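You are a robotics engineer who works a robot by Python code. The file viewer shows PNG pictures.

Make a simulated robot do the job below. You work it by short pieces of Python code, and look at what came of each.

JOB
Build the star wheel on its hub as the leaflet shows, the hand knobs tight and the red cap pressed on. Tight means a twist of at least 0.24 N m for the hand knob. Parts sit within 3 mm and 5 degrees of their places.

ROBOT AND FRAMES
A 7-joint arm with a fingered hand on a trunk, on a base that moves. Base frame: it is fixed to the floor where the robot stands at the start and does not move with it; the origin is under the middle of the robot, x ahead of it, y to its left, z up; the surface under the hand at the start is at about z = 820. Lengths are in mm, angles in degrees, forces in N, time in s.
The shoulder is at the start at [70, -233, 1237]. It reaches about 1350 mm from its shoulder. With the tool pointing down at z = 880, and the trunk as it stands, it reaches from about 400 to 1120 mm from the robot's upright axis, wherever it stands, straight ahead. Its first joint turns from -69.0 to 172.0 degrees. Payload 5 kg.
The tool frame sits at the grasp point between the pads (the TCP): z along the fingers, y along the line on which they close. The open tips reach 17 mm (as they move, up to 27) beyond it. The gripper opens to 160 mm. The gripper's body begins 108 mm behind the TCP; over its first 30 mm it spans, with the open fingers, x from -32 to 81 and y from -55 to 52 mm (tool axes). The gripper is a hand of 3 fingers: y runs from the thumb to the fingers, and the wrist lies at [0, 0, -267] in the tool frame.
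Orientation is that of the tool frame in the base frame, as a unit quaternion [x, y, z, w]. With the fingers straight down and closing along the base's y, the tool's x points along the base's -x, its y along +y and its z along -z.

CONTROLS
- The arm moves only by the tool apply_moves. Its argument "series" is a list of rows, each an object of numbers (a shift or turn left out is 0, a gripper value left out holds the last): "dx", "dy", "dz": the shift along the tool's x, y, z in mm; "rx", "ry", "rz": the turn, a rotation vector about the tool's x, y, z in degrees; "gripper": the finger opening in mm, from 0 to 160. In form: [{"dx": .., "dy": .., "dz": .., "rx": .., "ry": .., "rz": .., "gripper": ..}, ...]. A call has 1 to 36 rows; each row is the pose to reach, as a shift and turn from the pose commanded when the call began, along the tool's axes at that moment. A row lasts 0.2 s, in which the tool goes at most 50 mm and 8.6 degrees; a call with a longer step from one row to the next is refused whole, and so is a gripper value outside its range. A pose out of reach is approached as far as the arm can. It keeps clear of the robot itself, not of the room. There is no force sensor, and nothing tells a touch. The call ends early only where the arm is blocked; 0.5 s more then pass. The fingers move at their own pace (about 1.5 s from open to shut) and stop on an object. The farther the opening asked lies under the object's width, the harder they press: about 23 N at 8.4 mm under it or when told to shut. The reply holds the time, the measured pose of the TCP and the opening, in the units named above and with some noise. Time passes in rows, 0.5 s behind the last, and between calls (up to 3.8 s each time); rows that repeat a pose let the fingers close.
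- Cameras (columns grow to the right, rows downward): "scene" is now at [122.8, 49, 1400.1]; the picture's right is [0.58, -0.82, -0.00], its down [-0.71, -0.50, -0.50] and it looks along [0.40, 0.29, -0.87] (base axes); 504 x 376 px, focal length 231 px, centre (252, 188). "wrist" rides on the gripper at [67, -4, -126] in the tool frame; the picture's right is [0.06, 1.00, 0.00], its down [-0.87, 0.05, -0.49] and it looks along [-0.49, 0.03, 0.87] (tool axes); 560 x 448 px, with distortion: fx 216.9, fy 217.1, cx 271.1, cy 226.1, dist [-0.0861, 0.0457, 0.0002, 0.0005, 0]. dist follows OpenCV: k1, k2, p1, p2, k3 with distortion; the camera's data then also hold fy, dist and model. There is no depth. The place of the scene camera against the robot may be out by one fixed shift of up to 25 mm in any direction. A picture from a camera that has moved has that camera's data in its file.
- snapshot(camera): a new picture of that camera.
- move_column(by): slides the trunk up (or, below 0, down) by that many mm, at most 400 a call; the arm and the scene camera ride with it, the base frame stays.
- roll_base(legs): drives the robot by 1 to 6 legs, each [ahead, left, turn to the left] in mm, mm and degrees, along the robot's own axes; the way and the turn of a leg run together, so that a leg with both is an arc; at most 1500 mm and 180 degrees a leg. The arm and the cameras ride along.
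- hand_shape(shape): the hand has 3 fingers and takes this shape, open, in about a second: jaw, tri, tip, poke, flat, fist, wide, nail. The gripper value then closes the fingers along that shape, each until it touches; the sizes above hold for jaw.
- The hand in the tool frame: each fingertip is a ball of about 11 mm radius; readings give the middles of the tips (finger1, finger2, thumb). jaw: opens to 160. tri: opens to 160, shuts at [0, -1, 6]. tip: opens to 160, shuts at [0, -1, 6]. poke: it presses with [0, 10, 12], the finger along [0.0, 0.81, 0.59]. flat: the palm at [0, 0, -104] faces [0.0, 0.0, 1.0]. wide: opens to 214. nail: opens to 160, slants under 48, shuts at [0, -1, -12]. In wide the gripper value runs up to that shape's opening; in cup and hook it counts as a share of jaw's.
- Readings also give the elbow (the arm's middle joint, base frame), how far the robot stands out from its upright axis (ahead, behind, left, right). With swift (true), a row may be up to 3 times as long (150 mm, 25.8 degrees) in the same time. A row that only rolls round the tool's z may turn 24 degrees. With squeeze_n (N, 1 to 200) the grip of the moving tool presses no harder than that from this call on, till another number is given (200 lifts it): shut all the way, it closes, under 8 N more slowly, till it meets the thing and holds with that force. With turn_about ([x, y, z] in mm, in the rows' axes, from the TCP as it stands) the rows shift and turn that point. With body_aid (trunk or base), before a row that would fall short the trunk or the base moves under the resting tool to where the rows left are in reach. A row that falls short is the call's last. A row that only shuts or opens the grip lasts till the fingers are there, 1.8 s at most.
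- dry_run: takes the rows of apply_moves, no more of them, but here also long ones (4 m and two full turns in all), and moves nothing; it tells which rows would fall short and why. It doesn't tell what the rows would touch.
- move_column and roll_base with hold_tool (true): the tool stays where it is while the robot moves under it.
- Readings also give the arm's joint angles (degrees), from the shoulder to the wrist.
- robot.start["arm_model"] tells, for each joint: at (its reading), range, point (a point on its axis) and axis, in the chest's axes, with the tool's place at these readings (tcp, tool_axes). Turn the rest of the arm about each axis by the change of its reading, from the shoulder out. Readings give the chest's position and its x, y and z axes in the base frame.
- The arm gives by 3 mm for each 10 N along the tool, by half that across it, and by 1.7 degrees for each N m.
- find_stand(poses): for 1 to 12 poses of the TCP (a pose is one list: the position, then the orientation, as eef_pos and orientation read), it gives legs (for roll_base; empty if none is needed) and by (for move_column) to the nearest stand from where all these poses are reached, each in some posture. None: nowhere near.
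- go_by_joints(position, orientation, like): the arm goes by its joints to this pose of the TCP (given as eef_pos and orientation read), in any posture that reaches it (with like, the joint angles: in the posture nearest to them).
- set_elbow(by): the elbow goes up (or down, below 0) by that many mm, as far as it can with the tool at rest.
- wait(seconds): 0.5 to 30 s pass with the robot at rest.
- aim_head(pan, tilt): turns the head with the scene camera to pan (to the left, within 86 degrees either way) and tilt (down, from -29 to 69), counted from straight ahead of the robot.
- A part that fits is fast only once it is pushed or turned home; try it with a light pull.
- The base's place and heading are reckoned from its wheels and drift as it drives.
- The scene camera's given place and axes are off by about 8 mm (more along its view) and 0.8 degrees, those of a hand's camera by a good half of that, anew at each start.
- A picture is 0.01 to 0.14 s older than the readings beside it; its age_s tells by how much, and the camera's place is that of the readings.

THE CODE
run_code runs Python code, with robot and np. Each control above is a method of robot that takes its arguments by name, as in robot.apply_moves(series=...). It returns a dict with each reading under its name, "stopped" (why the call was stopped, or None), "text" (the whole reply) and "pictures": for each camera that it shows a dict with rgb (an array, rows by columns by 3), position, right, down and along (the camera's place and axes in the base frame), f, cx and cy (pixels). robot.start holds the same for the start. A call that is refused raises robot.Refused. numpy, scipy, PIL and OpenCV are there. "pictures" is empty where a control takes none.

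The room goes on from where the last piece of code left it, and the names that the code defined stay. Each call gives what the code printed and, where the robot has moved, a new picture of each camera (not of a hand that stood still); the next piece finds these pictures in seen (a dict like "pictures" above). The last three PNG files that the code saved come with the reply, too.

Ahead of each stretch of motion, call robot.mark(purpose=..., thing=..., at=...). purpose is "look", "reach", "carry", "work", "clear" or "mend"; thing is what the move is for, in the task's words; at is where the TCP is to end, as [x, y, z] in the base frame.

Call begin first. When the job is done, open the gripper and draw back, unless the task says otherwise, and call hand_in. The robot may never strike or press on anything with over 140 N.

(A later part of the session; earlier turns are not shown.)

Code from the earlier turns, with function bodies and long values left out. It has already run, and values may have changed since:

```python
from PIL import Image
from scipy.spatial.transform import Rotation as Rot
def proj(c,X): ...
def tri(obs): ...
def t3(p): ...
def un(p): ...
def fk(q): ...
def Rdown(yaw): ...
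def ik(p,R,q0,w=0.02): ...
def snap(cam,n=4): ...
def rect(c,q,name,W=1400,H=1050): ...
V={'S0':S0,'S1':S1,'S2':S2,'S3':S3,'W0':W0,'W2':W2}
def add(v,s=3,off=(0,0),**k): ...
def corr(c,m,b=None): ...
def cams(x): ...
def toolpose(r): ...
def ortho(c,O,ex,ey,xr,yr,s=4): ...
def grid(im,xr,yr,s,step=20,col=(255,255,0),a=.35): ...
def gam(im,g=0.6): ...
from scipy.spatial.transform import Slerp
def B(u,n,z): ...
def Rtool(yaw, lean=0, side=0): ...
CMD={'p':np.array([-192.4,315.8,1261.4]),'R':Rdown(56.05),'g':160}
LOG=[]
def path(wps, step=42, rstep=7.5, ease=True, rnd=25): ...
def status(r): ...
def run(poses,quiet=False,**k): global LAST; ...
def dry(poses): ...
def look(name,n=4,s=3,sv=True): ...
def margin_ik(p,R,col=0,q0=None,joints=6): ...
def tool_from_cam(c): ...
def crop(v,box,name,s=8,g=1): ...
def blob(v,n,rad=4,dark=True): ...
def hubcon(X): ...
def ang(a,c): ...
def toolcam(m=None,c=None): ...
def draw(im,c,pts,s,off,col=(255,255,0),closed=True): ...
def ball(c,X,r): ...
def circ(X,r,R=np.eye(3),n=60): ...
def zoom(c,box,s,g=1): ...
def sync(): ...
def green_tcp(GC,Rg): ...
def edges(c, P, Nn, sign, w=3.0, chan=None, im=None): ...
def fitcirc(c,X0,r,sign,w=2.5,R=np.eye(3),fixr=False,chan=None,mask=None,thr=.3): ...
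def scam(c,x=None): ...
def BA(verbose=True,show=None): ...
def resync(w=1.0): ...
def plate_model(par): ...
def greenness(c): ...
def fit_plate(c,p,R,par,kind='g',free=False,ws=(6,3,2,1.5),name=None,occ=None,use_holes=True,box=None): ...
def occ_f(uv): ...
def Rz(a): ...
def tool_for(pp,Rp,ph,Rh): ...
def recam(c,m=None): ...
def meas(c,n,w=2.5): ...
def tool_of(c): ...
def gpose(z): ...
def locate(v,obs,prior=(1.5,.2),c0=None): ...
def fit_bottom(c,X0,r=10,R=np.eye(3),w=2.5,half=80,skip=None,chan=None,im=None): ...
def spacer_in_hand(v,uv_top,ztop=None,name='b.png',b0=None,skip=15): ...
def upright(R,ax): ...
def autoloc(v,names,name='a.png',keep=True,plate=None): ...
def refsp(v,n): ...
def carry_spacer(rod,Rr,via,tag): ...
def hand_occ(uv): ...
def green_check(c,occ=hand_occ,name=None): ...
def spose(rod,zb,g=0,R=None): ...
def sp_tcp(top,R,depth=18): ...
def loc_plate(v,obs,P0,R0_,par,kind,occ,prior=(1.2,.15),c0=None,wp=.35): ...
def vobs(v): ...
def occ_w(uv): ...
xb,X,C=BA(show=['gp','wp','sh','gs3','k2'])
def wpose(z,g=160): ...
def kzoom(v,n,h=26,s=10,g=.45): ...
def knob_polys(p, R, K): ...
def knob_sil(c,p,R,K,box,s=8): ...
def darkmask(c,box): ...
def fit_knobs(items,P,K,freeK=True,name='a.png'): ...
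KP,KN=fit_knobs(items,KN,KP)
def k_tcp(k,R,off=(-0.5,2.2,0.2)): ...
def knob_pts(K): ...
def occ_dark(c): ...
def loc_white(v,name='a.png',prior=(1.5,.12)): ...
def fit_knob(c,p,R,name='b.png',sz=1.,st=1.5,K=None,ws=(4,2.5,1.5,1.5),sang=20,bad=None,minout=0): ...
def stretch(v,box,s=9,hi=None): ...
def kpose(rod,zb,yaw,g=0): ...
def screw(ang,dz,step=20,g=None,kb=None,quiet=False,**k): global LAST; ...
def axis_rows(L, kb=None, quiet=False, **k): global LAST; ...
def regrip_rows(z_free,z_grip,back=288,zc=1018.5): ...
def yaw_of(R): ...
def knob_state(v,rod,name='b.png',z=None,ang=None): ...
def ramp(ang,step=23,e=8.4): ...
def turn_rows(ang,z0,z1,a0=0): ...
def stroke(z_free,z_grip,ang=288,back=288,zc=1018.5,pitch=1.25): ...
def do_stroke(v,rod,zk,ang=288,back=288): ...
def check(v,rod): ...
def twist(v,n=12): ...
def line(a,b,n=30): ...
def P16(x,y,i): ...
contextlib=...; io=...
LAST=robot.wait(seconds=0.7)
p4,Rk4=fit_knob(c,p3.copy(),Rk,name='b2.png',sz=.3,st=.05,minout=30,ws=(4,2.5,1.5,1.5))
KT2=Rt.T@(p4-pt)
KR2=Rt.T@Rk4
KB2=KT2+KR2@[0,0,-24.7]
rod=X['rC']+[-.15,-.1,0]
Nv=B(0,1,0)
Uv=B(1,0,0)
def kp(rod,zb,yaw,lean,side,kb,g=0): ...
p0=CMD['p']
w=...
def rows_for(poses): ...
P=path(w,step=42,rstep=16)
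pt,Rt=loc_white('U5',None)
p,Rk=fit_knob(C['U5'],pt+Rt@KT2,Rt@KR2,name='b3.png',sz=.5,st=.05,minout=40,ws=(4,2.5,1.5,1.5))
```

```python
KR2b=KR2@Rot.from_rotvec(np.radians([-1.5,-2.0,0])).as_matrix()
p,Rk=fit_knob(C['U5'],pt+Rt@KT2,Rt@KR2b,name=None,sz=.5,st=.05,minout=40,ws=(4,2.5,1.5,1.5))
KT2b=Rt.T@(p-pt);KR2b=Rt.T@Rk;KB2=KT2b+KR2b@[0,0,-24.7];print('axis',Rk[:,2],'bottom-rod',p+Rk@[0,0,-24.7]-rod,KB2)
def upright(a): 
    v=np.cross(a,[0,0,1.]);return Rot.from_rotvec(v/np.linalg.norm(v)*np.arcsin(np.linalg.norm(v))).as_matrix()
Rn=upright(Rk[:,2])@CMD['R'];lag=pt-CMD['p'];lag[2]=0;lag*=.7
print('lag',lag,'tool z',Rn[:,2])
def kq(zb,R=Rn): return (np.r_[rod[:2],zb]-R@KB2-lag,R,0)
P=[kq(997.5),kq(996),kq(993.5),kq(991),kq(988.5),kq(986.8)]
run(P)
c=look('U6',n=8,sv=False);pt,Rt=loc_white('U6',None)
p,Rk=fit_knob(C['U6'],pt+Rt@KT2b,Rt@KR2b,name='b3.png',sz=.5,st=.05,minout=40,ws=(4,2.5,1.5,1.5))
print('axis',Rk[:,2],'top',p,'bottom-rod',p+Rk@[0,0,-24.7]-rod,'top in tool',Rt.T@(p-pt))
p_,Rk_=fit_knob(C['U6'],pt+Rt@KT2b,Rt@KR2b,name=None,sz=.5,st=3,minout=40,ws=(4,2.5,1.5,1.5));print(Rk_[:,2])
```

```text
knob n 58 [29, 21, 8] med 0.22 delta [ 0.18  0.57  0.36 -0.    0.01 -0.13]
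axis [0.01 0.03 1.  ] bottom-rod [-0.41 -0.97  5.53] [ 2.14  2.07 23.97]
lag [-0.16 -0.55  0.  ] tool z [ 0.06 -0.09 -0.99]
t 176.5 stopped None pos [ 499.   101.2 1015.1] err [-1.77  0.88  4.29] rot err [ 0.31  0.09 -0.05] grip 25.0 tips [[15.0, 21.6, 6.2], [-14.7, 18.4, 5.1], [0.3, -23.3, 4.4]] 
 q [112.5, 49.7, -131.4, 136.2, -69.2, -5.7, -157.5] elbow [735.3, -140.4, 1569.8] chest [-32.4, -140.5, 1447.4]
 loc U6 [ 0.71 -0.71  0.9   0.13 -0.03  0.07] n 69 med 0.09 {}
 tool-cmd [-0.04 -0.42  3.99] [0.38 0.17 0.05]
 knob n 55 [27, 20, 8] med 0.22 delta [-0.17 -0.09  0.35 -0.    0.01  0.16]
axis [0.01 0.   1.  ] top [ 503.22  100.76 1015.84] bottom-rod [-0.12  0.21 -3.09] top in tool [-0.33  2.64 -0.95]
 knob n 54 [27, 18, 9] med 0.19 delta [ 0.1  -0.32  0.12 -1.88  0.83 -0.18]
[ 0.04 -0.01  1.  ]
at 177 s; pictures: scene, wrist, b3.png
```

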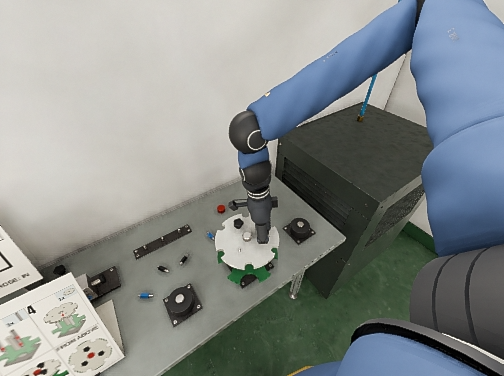

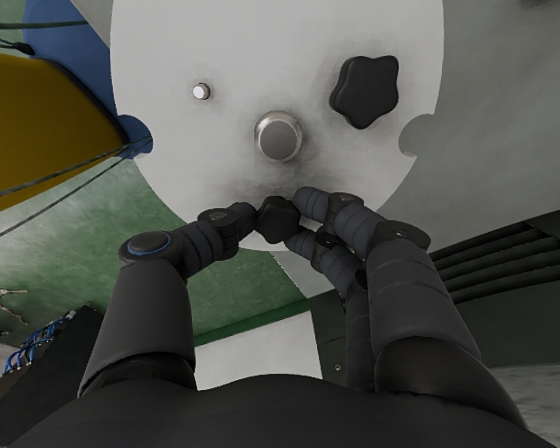

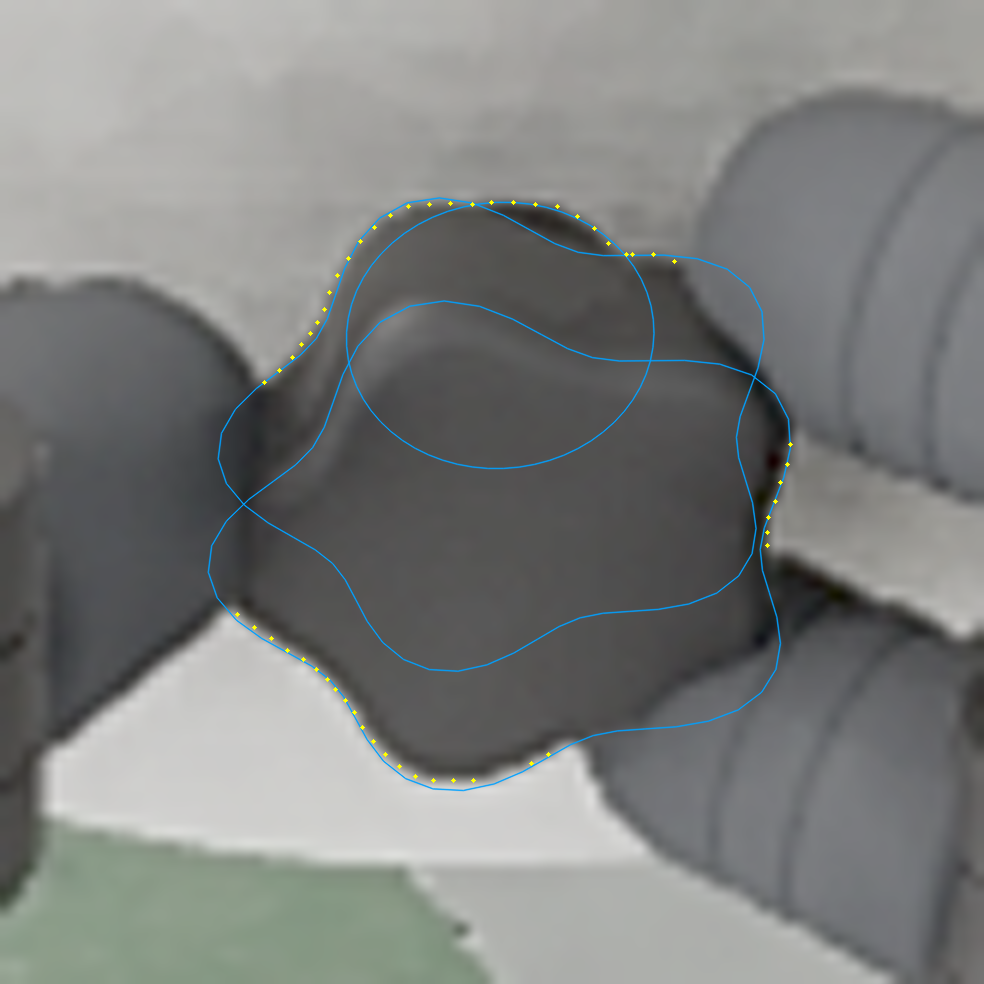

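```python
def orbit(ang,dz,step=17,axis_pt=None):
    p0,R0_=CMD['p'],CMD['R'];a=axis_pt
    n=int(np.ceil(abs(ang)/step+1));w=np.ones(n);w[0]=w[-1]=.5;f=np.cumsum(w)/w.sum()
    return [(a+Rz(-ang*x)@(p0-a)-[0,0,dz*x],Rz(-ang*x)@R0_,0) for x in f]
ax=np.r_[rod[:2]-lag[:2]*.7,1000]
P=orbit(322,0.6,18,ax);txt=robot.dry_run(series=rows_for(P))['text'];print(len(P),txt)
if 'every row' in txt:
    robot.mark(purpose='work',thing='second hand knob',at=P[-1][0].round(1).tolist())
    run(P,swift=True)
    c=look('U7',n=8,sv=False);pt,Rt=loc_white('U7',None)
    p,Rk=fit_knob(C['U7'],pt+Rt@KT2b,Rt@KR2b,name='b3.png',sz=.5,st=.05,minout=40,ws=(4,2.5,1.5,1.5))
    print('axis',Rk[:,2],'top',p,'bottom-rod',p+Rk@[0,0,-24.7]-rod,'top in tool',Rt.T@(p-pt))
```

```text
19 every row is in reach
fingertips at the last pose, as now bent (base frame): [[499.0, 125.0, 1004.0], [523.0, 108.0, 1008.0], [491.0, 79.0, 1007.0]]
t 180.7 stopped None pos [ 500.3   98.8 1014.2] err [-1.35 -0.1   3.99] rot err [ 0.29 -0.01 -0.09] grip 24.9 tips [[14.6, 21.1, 4.5], [-14.8, 19.4, 6.5], [0.3, -23.3, 4.4]] 
 q [108.5, 52.2, -126.3, 138.4, -72.9, -11.3, 166.1] elbow [743.4, -154.1, 1542.6] chest [-32.1, -141.8, 1446.6]
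 loc U7 [-0.1   0.69  0.47  0.03  0.43 -0.26] n 80 med 0.1 {}
 tool-cmd [-0.5  -0.61  3.3 ] [ 0.36 -0.21  0.43]
 knob n 52 [25, 19, 8] med 0.24 delta [ 0.02 -0.29  0.51 -0.01  0.01  1.23]
axis [-0.01  0.    1.  ] top [ 502.66  100.39 1014.73] bottom-rod [-0.36 -0.19 -4.2 ] top in tool [-0.49  2.6  -1.1 ]
at 181 s; pictures: scene, wrist, b3.png
```

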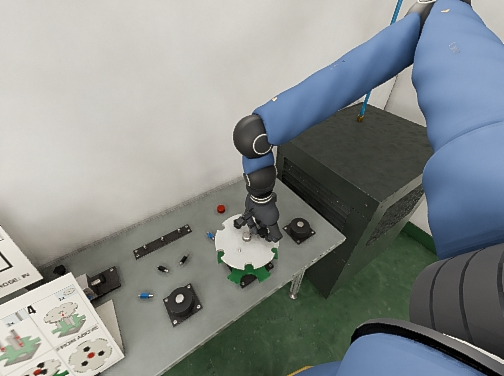

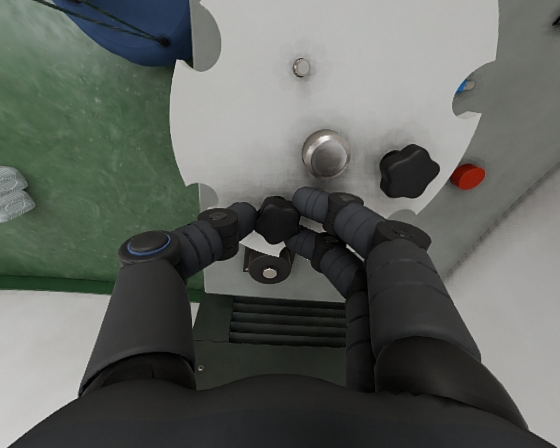

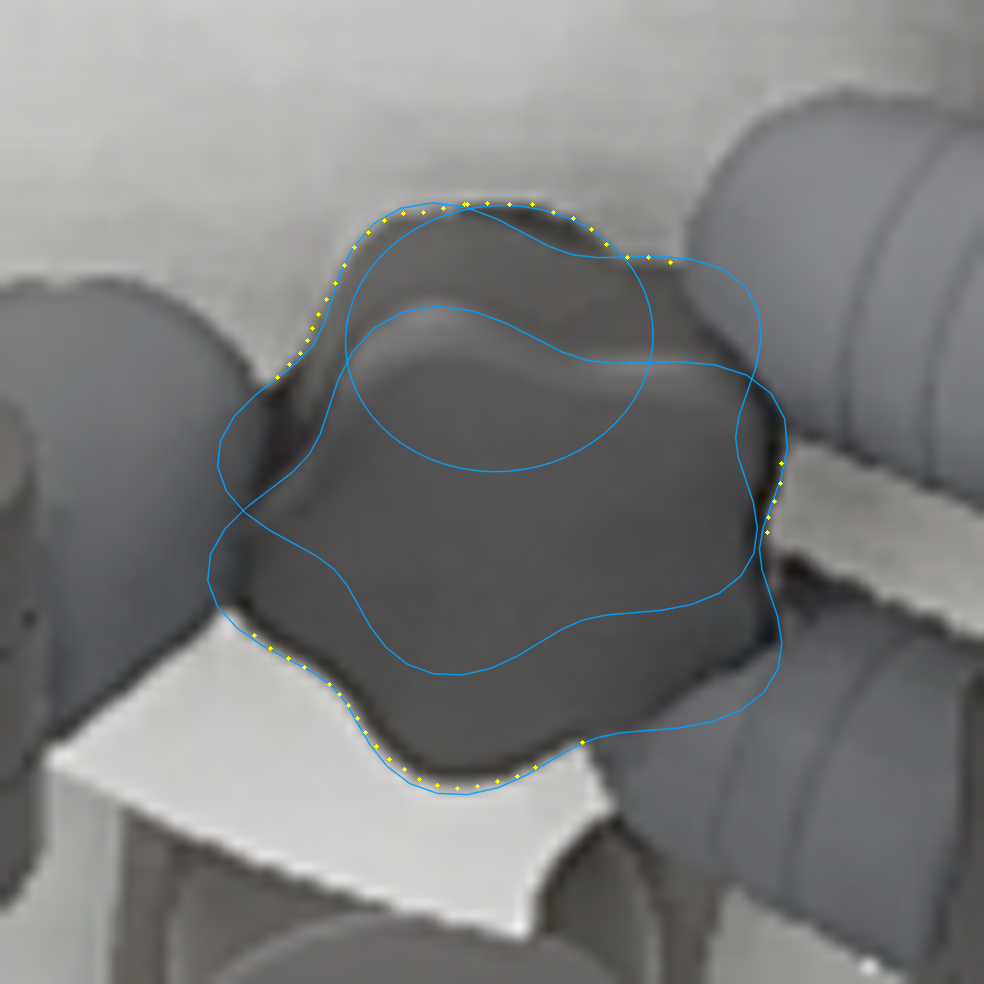

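```python
KB=np.array([0.,3.1,23.7]);TOT=322;zk=1014.4
def vpose(rod,z,yaw,g):
    R=Rtool(yaw);return (np.r_[rod[:2],z]-R@np.r_[KB[:2],0],R,g)
p0,R0_=CMD['p'].copy(),CMD['R'].copy();y_=yaw_of(R0_);print(y_)
P=[(p0+[0,0,2.2],R0_,30),(p0+[0,0,2.2],R0_,32),(p0+[0,0,7],R0_,38)]
Y1=297;f=ramp(Y1-y_,23,10);Rt0=Rz(-y_)@R0_;sl=Slerp([0,1],Rot.from_matrix([Rt0,Rtool(0)]))
for x in f:
    yy=y_+(Y1-y_)*x;R=Rz(yy)@sl(min(1,x*1.5)).as_matrix();P.append((np.r_[rod[:2],1019.5]-R@np.r_[KB[:2],0],R,42))
P[-1]=vpose(rod,1016,Y1,42);P+=[vpose(rod,zk-1.3,Y1,42),vpose(rod,zk-1.3,Y1,0)]
txt=robot.dry_run(series=rows_for(P))['text'];print(len(P),txt)
if 'every row' in txt:
    run(P,swift=True)
    print(LAST["joints allow a turn about the tool's z of"])
    if LAST['gripper_width']>22 and LAST["joints allow a turn about the tool's z of"][0]>323:
        z0=CMD['p'][2];axis_rows(turn_rows(322,z0,z0-1.5));TOT+=322
c=look('U8',sv=False);pt,Rt=loc_white('U8',None)
def knob_any(v,rod,z,name='b.png'):
    c=C[v];best=None
    for a in range(0,72,12):
        with contextlib.redirect_stdout(io.StringIO()) as f: p,R=fit_knob(c,np.r_[rod[:2],z],Rz(a),name=None,sz=3,st=.05,minout=40)
        t=f.getvalue().split();n=int(t[2]);sc=n-10*np.linalg.norm(p[:2]-rod[:2])
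        if best is None or sc>best[0]: best=(sc,np.degrees(np.arctan2(R[1,0],R[0,0])))
    q,la=knob_state(v,rod,name,z=z,ang=best[1]);y=yaw_of(tool_of(C[v])[1]);return q[2],la%72,(la-y-90+36)%72-36
import warnings;warnings.filterwarnings('ignore')
print(knob_any('U8',rod,zk-1.1))
```

```text
-28.15117255787345
21 every row is in reach
fingertips at the last pose, as now bent (base frame): [[513.0, 123.0, 1009.0], [524.0, 95.0, 1008.0], [480.0, 89.0, 1010.0]]
t 186.6 stopped None pos [ 499.2   99.7 1014. ] err [-1.2   0.61  0.9 ] rot err [ 0.16  0.04 -0.44] grip 27.1 tips [[14.2, 24.2, 5.5], [-15.0, 23.6, 5.8], [0.3, -23.3, 4.4]] 
 q [109.3, 57.1, -126.5, 137.1, -68.7, -7.7, -165.3] elbow [748.8, -201.7, 1535.0] chest [-33.3, -142.4, 1447.9]
[330.0, 0.0]
t 190.4 stopped None pos [ 501.2   97.6 1013.2] err [-0.65 -0.08  1.6 ] rot err [ 0.26 -0.41 -0.29] grip 26.5 tips [[15.3, 23.3, 4.7], [-14.7, 22.9, 6.1], [0.1, -21.9, 3.7]] 
 q [103.8, 58.7, -120.4, 136.8, -72.2, -9.1, 156.2] elbow [752.7, -209.3, 1511.3] chest [-31.6, -141.2, 1453.6]
 loc U8 [ 0.72  0.66  1.72 -0.01  0.31 -0.31] n 91 med 0.1 {}
 tool-cmd [ 0.07 -0.27  0.36] [ 0.38 -0.43  0.16]
 loc U8 [ 0.72  0.66  1.72 -0.01  0.31 -0.31] n 91 med 0.1 {}
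 tool-cmd [ 0.07 -0.27  0.36] [ 0.38 -0.43  0.16]
 knob n 44 [16, 23, 5] med 0.15 delta [-0.31 -0.13  0.16  0.    0.   -0.36]
U8 tool z 1011.96 knob top [ 502.85  100.36 1013.46] [ 503.1   100.28 1013.  ] lobe 0.1 in hand 6.9 [ 0.13  3.11 -1.02]
(np.float64(1013.0028442003247), np.float64(0.1064239304119454), np.float64(6.948369297287854))
at 190 s; pictures: scene, wrist, b.png
```

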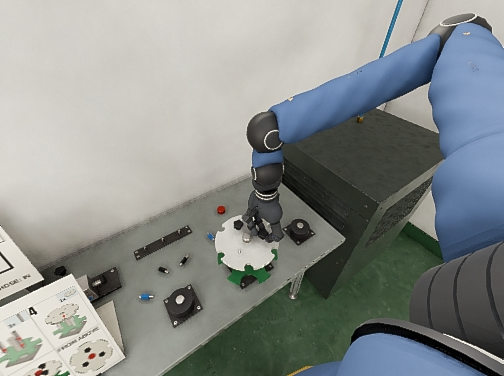

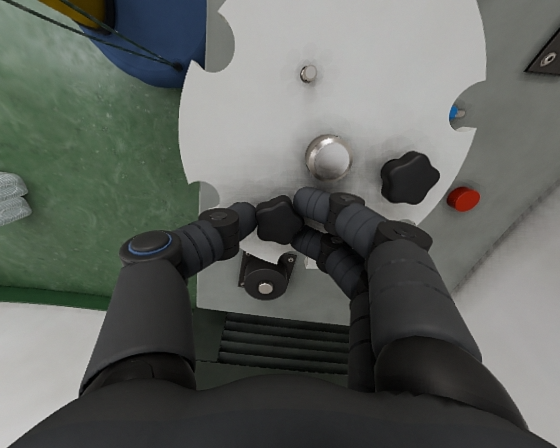

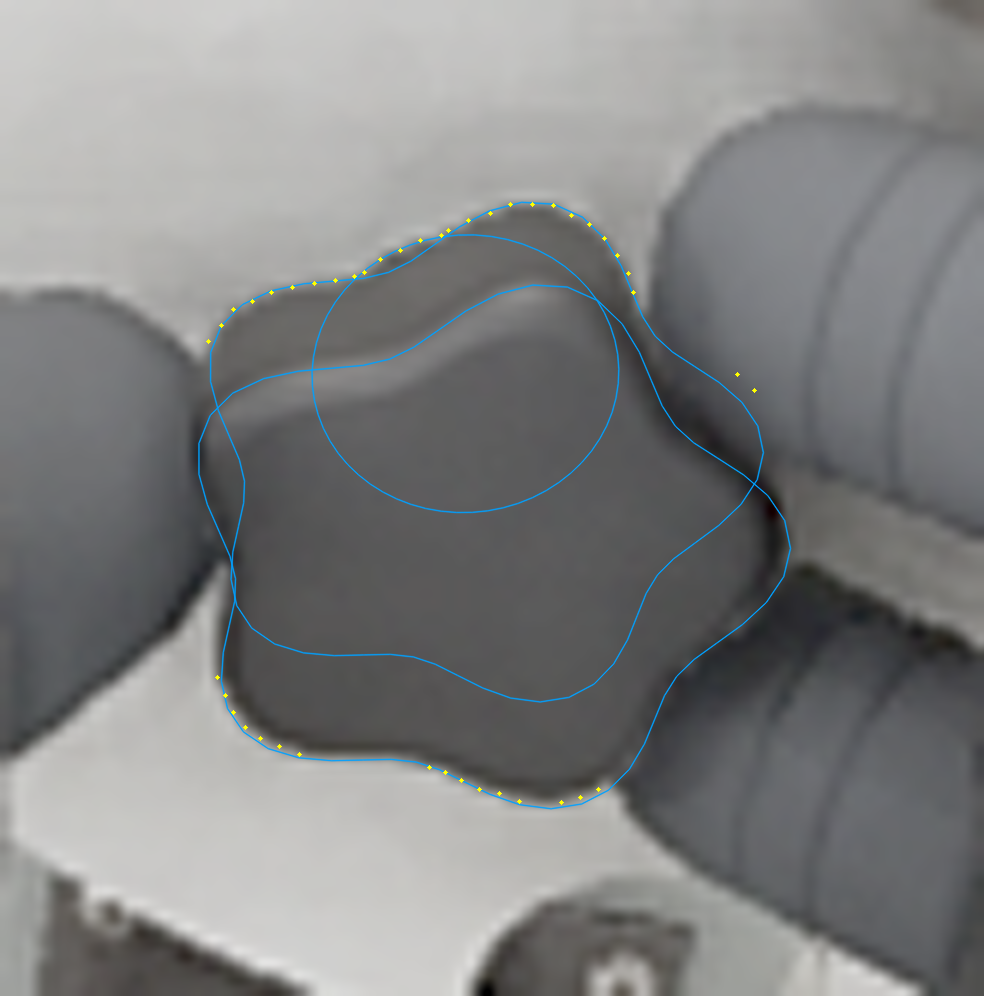

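```python
def stroke(zk,ang,back,zc=1018.5):
    zg=zk-1.0
    L=regrip_rows(zk-1.4,zg,back,zc);T=turn_rows(ang,zg,zg-ang/360*1.25-.4,-back)
    if len(L)+len(T)<=36: return axis_rows(L+T)
    axis_rows(L,quiet=True);return axis_rows(turn_rows(ang,zg,zg-ang/360*1.25-.4))
def ramp(ang,step=23,e=8.4):
    a=abs(ang)
    if a<=2*e: return np.array([.5,1.]) if a>e else np.array([1.])
    n=int(np.ceil((a-2*e)/step));return np.r_[np.linspace(e,a-e,n+1),a]/a
def turn_rows(ang,z0,z1,a0=0): return [(a0+ang*x,z0+(z1-z0)*x,0) for x in ramp(ang,22)]
print(len(regrip_rows(1,1,320))+len(turn_rows(320,1,1)))
zk=1013.05;lobe=0.1
for v in ('U9','U10'):
    stroke(zk,320,320);TOT+=320
    look(v,sv=False);loc_white(v,None);z,la,ih=knob_any(v,rod,zk-1.1,'b_%s.png'%v)
    slip=(la-(lobe-320)+36)%72-36;lobe=la;ok=abs(z-(zk-1.11))<.6 and abs(slip)<5
    zk=(z+zk-1.11)/2;print('total',TOT,'zk',zk,'slip',slip,ok)
    if not ok: break
```

```text
37
t 200.2 stopped None pos [ 501.3   98.9 1012.1] err [-0.55  1.22  1.56] rot err [ 0.29 -0.3  -0.07] grip 25.3 tips [[15.2, 21.5, 6.2], [-14.7, 22.9, 6.1], [0.4, -22.5, 4.6]] 
 q [105.0, 58.8, -120.7, 137.1, -72.3, -8.3, 156.2] elbow [749.5, -214.1, 1511.7] chest [-32.1, -139.7, 1447.4]
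 loc U9 [0.21 0.34 1.22 0.01 0.07 0.07] n 91 med 0.09 {}
 tool-cmd [ 0.22 -0.07  1.16] [ 0.47 -0.35 -0.1 ]
 loc U9 [0.21 0.34 1.22 0.01 0.07 0.07] n 91 med 0.09 {}
 tool-cmd [ 0.22 -0.07  1.16] [ 0.47 -0.35 -0.1 ]
 knob n 51 [24, 22, 5] med 0.21 delta [-0.32 -0.32  0.42  0.01  0.    0.03]
U9 tool z 1011.7 knob top [ 502.84  100.17 1012.37] [ 503.04  100.11 1012.  ] lobe 40.4 in hand -24.5 [ 0.17  2.67 -0.27]
total 964 zk 1011.967624484976 slip 0.30843645909214956 True
t 210.2 stopped None pos [ 501.6   97.2 1011.1] err [-0.25 -0.48  1.64] rot err [ 0.31 -0.19 -0.29] grip 24.7 tips [[14.5, 24.6, 5.8], [-14.7, 22.9, 6.1], [0.4, -22.5, 4.6]] 
 q [104.0, 59.0, -120.0, 137.0, -72.6, -8.5, 156.2] elbow [749.8, -214.3, 1506.2] chest [-31.5, -140.3, 1448.5]
 loc U10 [-0.89  0.75 -0.07  0.04  0.16 -0.06] n 90 med 0.11 {}
 tool-cmd [ 0.68 -0.79  0.46] [ 0.42 -0.23 -0.09]
 loc U10 [-0.89  0.75 -0.07  0.04  0.16 -0.06] n 90 med 0.11 {}
 tool-cmd [ 0.68 -0.79  0.46] [ 0.42 -0.23 -0.09]
 knob n 53 [23, 26, 4] med 0.21 delta [-0.34 -0.25  0.45  0.01 -0.   -0.04]
U10 tool z 1009.91 knob top [ 502.82  100.24 1011.32] [ 503.06  100.17 1010.87] lobe 7.1 in hand 14.2 [ 0.91  3.2  -0.93]
total 1284 zk 1010.8620981258886 slip -1.3295079456126473 True
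at 210 s; pictures: scene, wrist, b_U9.png, b_U10.png
```

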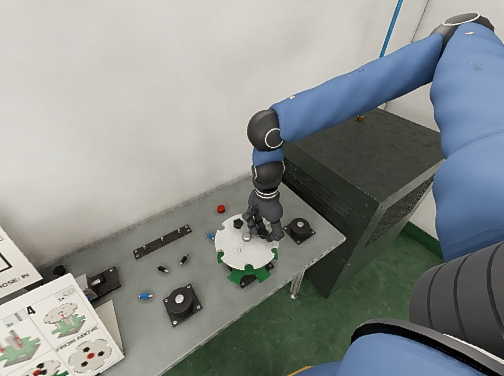

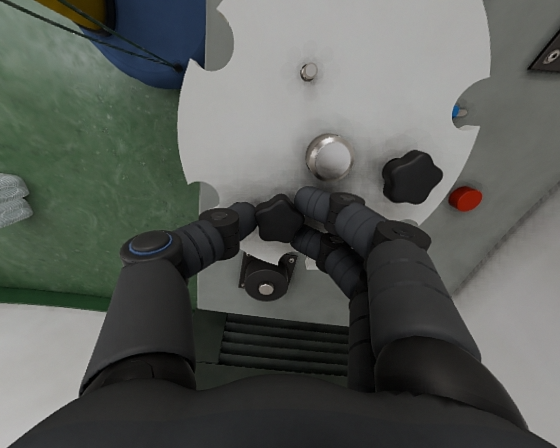

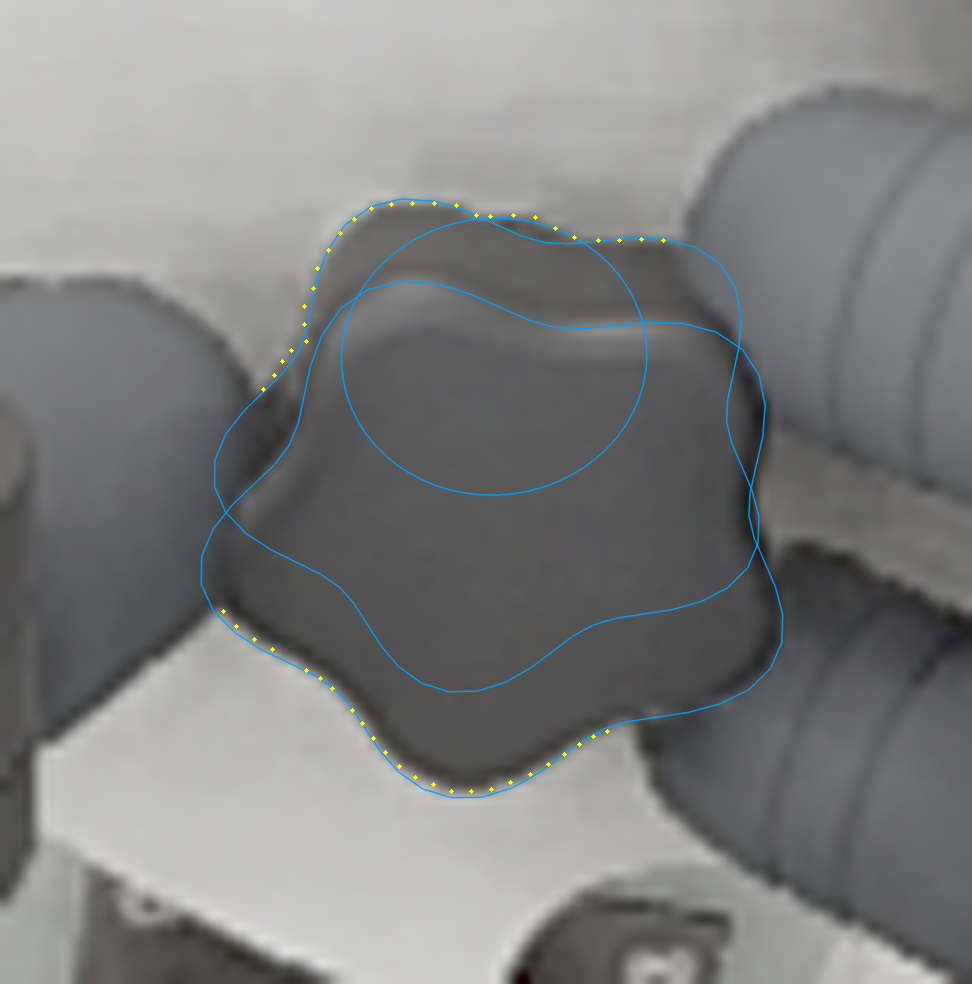

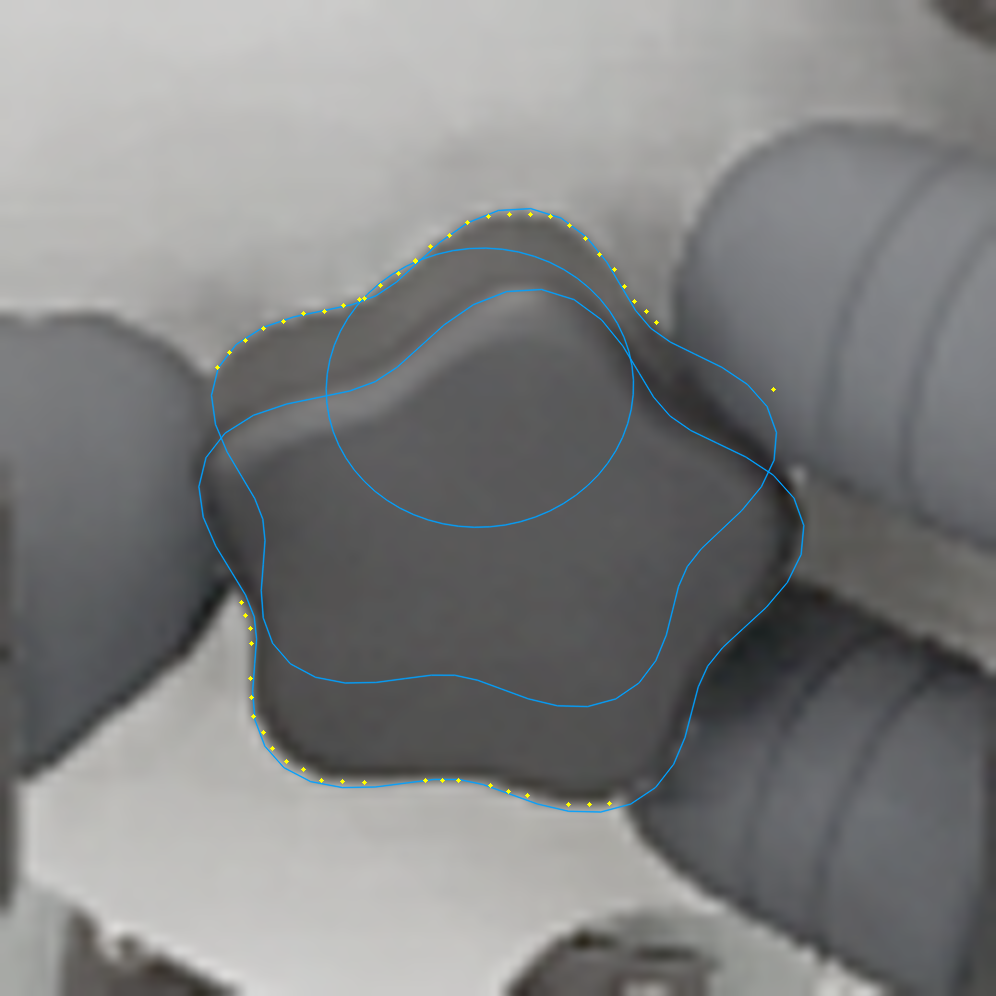

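```python
def after(v,ang):
    global zk,lobe,TOT
    TOT+=ang;twist(v,8);z,la,ih=knob_any(v,rod,zk-ang/288,'b_%s.png'%v)
    slip=(la-(lobe-ang)+20)%72-20;lobe=la;zk=(z+zk-ang/288)/2;print('total',TOT,'z',z,'zk',zk,'slip',slip);return slip
def more(ang):
    z0=CMD['p'][2];axis_rows(turn_rows(ang,z0,z0-ang/288))
stroke(zk,260,322);s=after('U11',260)
if abs(s)<5:
    more(int(min(70,LAST["joints allow a turn about the tool's z of"][0]-2)));s=after('U12',round(Rot.from_matrix(LOG[-2][0]['R'].T@CMD['R']).magnitude()*180/np.pi))
```

```text
t 219.2 stopped None pos [ 504.3   98.3 1010.3] err [-0.73  0.28  1.74] rot err [ 0.33 -0.25  0.09] grip 25.2 tips [[15.5, 22.1, 6.0], [-14.7, 22.9, 6.1], [0.4, -22.5, 4.6]] 
 q [105.0, 59.0, -120.9, 136.7, -72.2, -8.2, 93.3] elbow [752.4, -217.0, 1511.2] chest [-31.3, -140.2, 1444.9]
 loc U11 [ 0.18  0.29  0.61 -0.01  0.09 -0.28] n 103 med 0.08 {}
 tool-cmd [0.53 0.17 1.1 ] [ 0.24 -0.29  0.47]
  yaw: picture 0.47 readings 0.19 q7 None
 loc U11 [ 0.17  0.24  0.61 -0.01  0.09 -0.26] n 102 med 0.07 {}
 tool-cmd [0.52 0.15 1.09] [ 0.26 -0.29  0.46]
 knob n 48 [23, 19, 6] med 0.16 delta [ 0.17 -0.45  0.34  0.    0.01 -0.14]
U11 tool z 1009.65 knob top [ 503.33  100.04 1010.3 ] [ 503.47  100.18 1009.97] lobe 40.9 in hand -14.6 [ 0.43  2.86 -0.32]
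total 1544 z 1009.9658100917412 zk 1009.962565219926 slip 5.783873880293868
at 219 s; pictures: scene, wrist, b_U11.png
```

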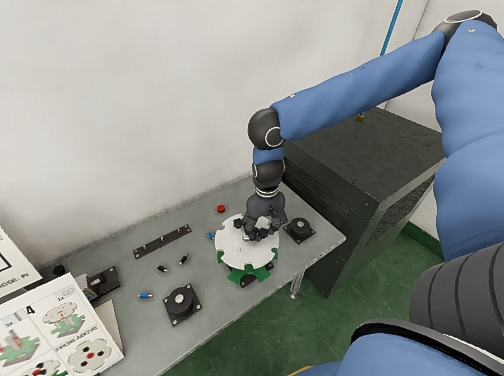

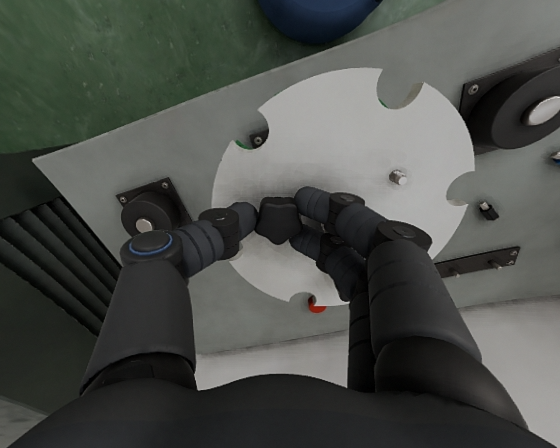

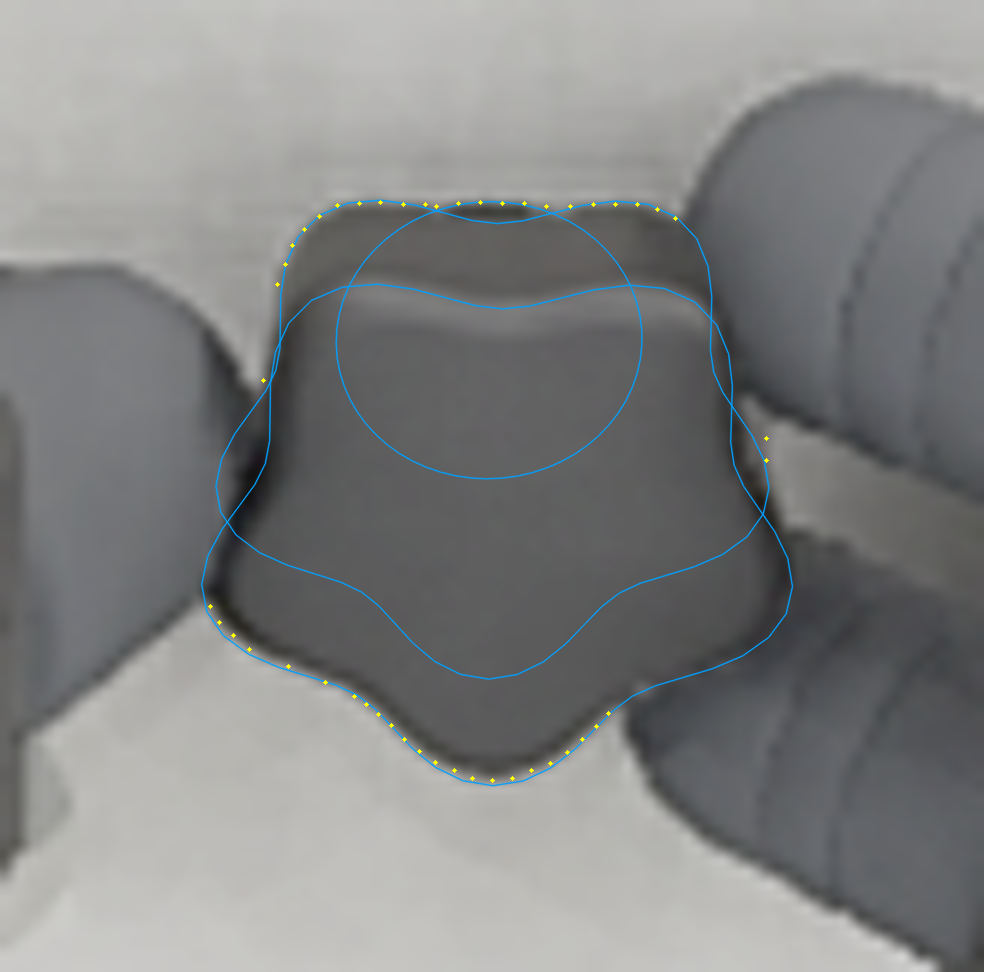

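```python
more(40);s=after('U12',40);print(yaw_of(CMD['R']))
```

```text
t 220.4 stopped None pos [ 500.7   97.3 1009.9] err [-2.3  -0.1   1.48] rot err [ 0.11 -0.12  0.59] grip 25.2 tips [[15.2, 22.3, 5.8], [-14.7, 22.9, 6.1], [0.4, -22.5, 4.6]] 
 q [104.2, 59.2, -119.6, 136.9, -73.0, -7.9, 133.1] elbow [752.2, -217.5, 1503.2] chest [-31.4, -140.4, 1443.8]
 loc U12 [-0.15 -0.46 -0.13  0.03  0.03 -0.3 ] n 115 med 0.09 {}
 tool-cmd [ 0.01 -0.09  1.32] [ 0.03 -0.13  1.11]
  yaw: picture 1.11 readings 0.84 q7 None
 loc U12 [-0.18 -0.49 -0.13  0.02  0.03 -0.29] n 115 med 0.09 {}
 tool-cmd [ 0.01 -0.1   1.31] [ 0.04 -0.14  1.11]
 knob n 47 [23, 18, 6] med 0.13 delta [ 0.01 -0.32  0.65 -0.    0.    0.04]
U12 tool z 1009.73 knob top [ 503.18  100.18 1010.47] [ 503.19  100.18 1010.45] lobe 8.0 in hand -8.1 [-0.09  2.89 -0.72]
total 1584 z 1010.4467757233974 zk 1010.1352260272173 slip 7.162234092630072
-3.0000000000000084
at 220 s; pictures: scene, wrist, b_U12.png
```

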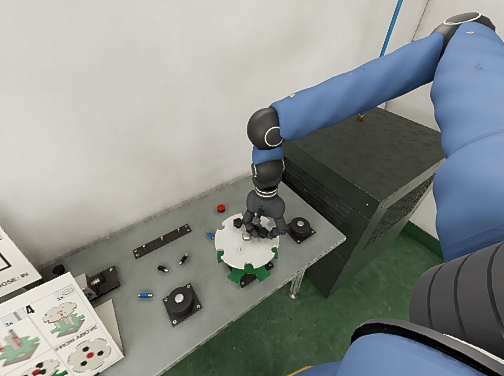

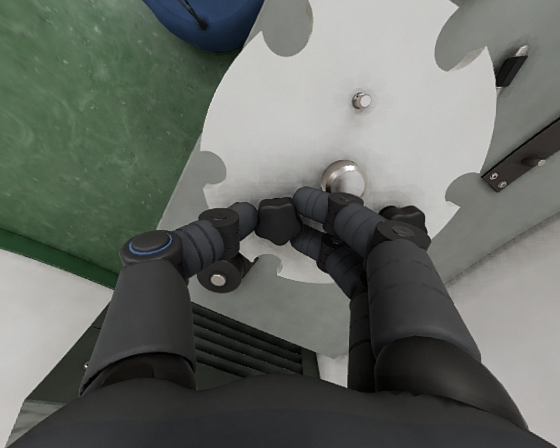

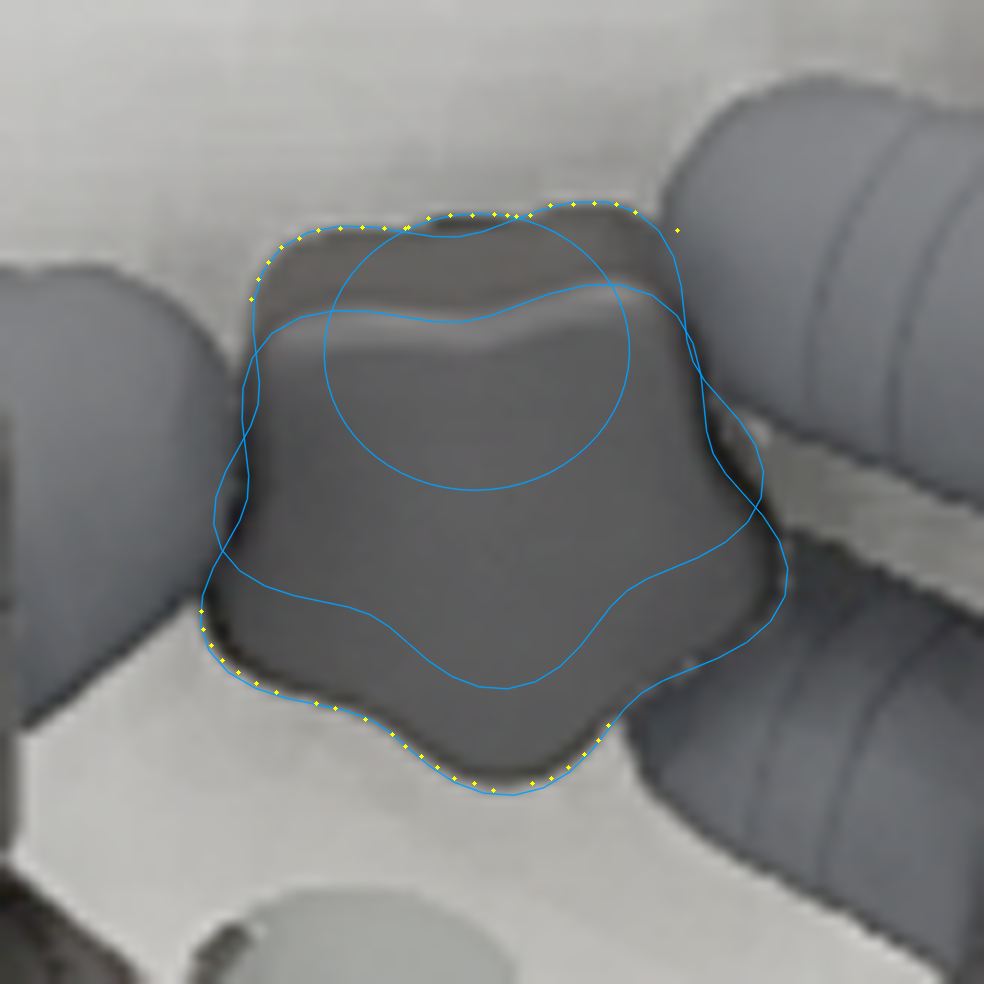

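```python
robot.mark(purpose='clear',thing='second hand knob',at=CMD['p'].round(1).tolist())
axis_rows([(0,CMD['p'][2],33)]);twist('U13');print(knob_any('U13',rod,1010,None))
k3=np.array(KN['k3']);ims=[];names=[]
for v in V:
    if v.startswith('S'): continue
    c=C.get(v,V[v]);d=k3[:3]-c['position']
    if d@c['along']<0.45*np.linalg.norm(d): continue
    q=proj(c,k3[:3])[0]
    if 5<q[0]<555 and 5<q[1]<443: print(v,q.round(0),un(np.array(c['position'])).round(0))
```

```text
t 221.4 stopped None pos [ 503.7   97.5 1009.5] err [0.7  0.1  1.08] rot err [ 0.11 -0.    0.14] grip 31.0 tips [[15.7, 26.2, 6.3], [-15.6, 27.7, 6.1], [-0.1, -26.6, 3.9]] 
 q [104.1, 59.1, -119.6, 136.8, -72.9, -8.0, 133.7] elbow [754.6, -216.3, 1502.8] chest [-31.0, -140.2, 1443.8]
 loc U13 [ 1.87  1.06  0.25  0.02  0.08 -0.12] n 116 med 0.1 {}
 tool-cmd [0.51 0.07 0.73] [ 0.04 -0.12  0.24]
  yaw: picture 0.24 readings 0.1 q7 None
 loc U13 [ 1.87  1.06  0.25  0.01  0.08 -0.1 ] n 117 med 0.1 {}
 tool-cmd [0.5  0.06 0.73] [ 0.05 -0.12  0.23]
 knob n 63 [31, 26, 6] med 0.23 delta [-0.32 -0.24  1.09  0.    0.01 -0.01]
U13 tool z 1009.15 knob top [ 502.84  100.25 1011.09] [ 503.18  100.27 1010.5 ] lobe 8.5 in hand -6.7 [ 0.46  2.8  -1.34]
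(np.float64(1010.4953017637132), np.float64(8.531526132552997), np.float64(-6.697679092012777))
W0 [441. 101.] [ -11.  434. 1394.]
W2 [247. 303.] [-325.   97. 1393.]
WA [448. 296.] [ 211.  354. 1207.]
WB [515. 333.] [ 387.  360. 1178.]
WG [531. 373.] [ 337.  322. 1155.]
WM [497. 294.] [ 343.  351. 1217.]
WN [495. 292.] [ 346.  350. 1203.]
WO [505. 297.] [ 347.  354. 1179.]
WW [479. 252.] [  50.  577. 1074.]
WX [512. 275.] [  51.  580. 1031.]
WY0 [518. 275.] [  49.  586. 1025.]
WY1 [255. 378.] [ 449.  317. 1216.]
WZ [253. 373.] [ 453.  316. 1202.]
Wa [252. 379.] [ 447.  320. 1183.]
Wa2 [251. 390.] [ 447.  318. 1152.]
Wb [251. 416.] [ 453.  316. 1086.]
Wg [510. 335.] [ 330.  298. 1139.]
Wh [527. 350.] [ 329.  304. 1110.]
Wi [529. 352.] [ 331.  298. 1101.]
T1 [174. 377.] [ 409.  425. 1143.]
T8 [288. 390.] [ 403.  387. 1139.]
T8b [288. 390.] [ 403.  387. 1139.]
T8c [291. 390.] [ 399.  388. 1139.]
at 221 s; pictures: scene, wrist
```

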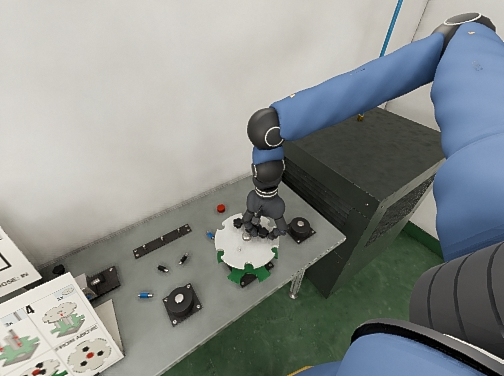

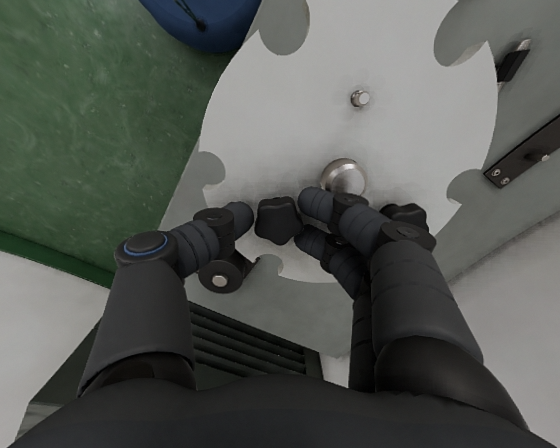

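```python
def cam(v): return C[v] if v in C else recam(V[v])
Image.fromarray(zoom(cam('W0'),(280,0,560,260),6,.75)).save('a.png')
Image.fromarray(zoom(cam('WW'),(360,130,560,370),7,.7)).save('b.png')
Image.fromarray(zoom(cam('W2'),(100,180,420,420),5,.7)).save('c.png')
```

```text
at 221 s; pictures: a.png, b.png, c.png
```

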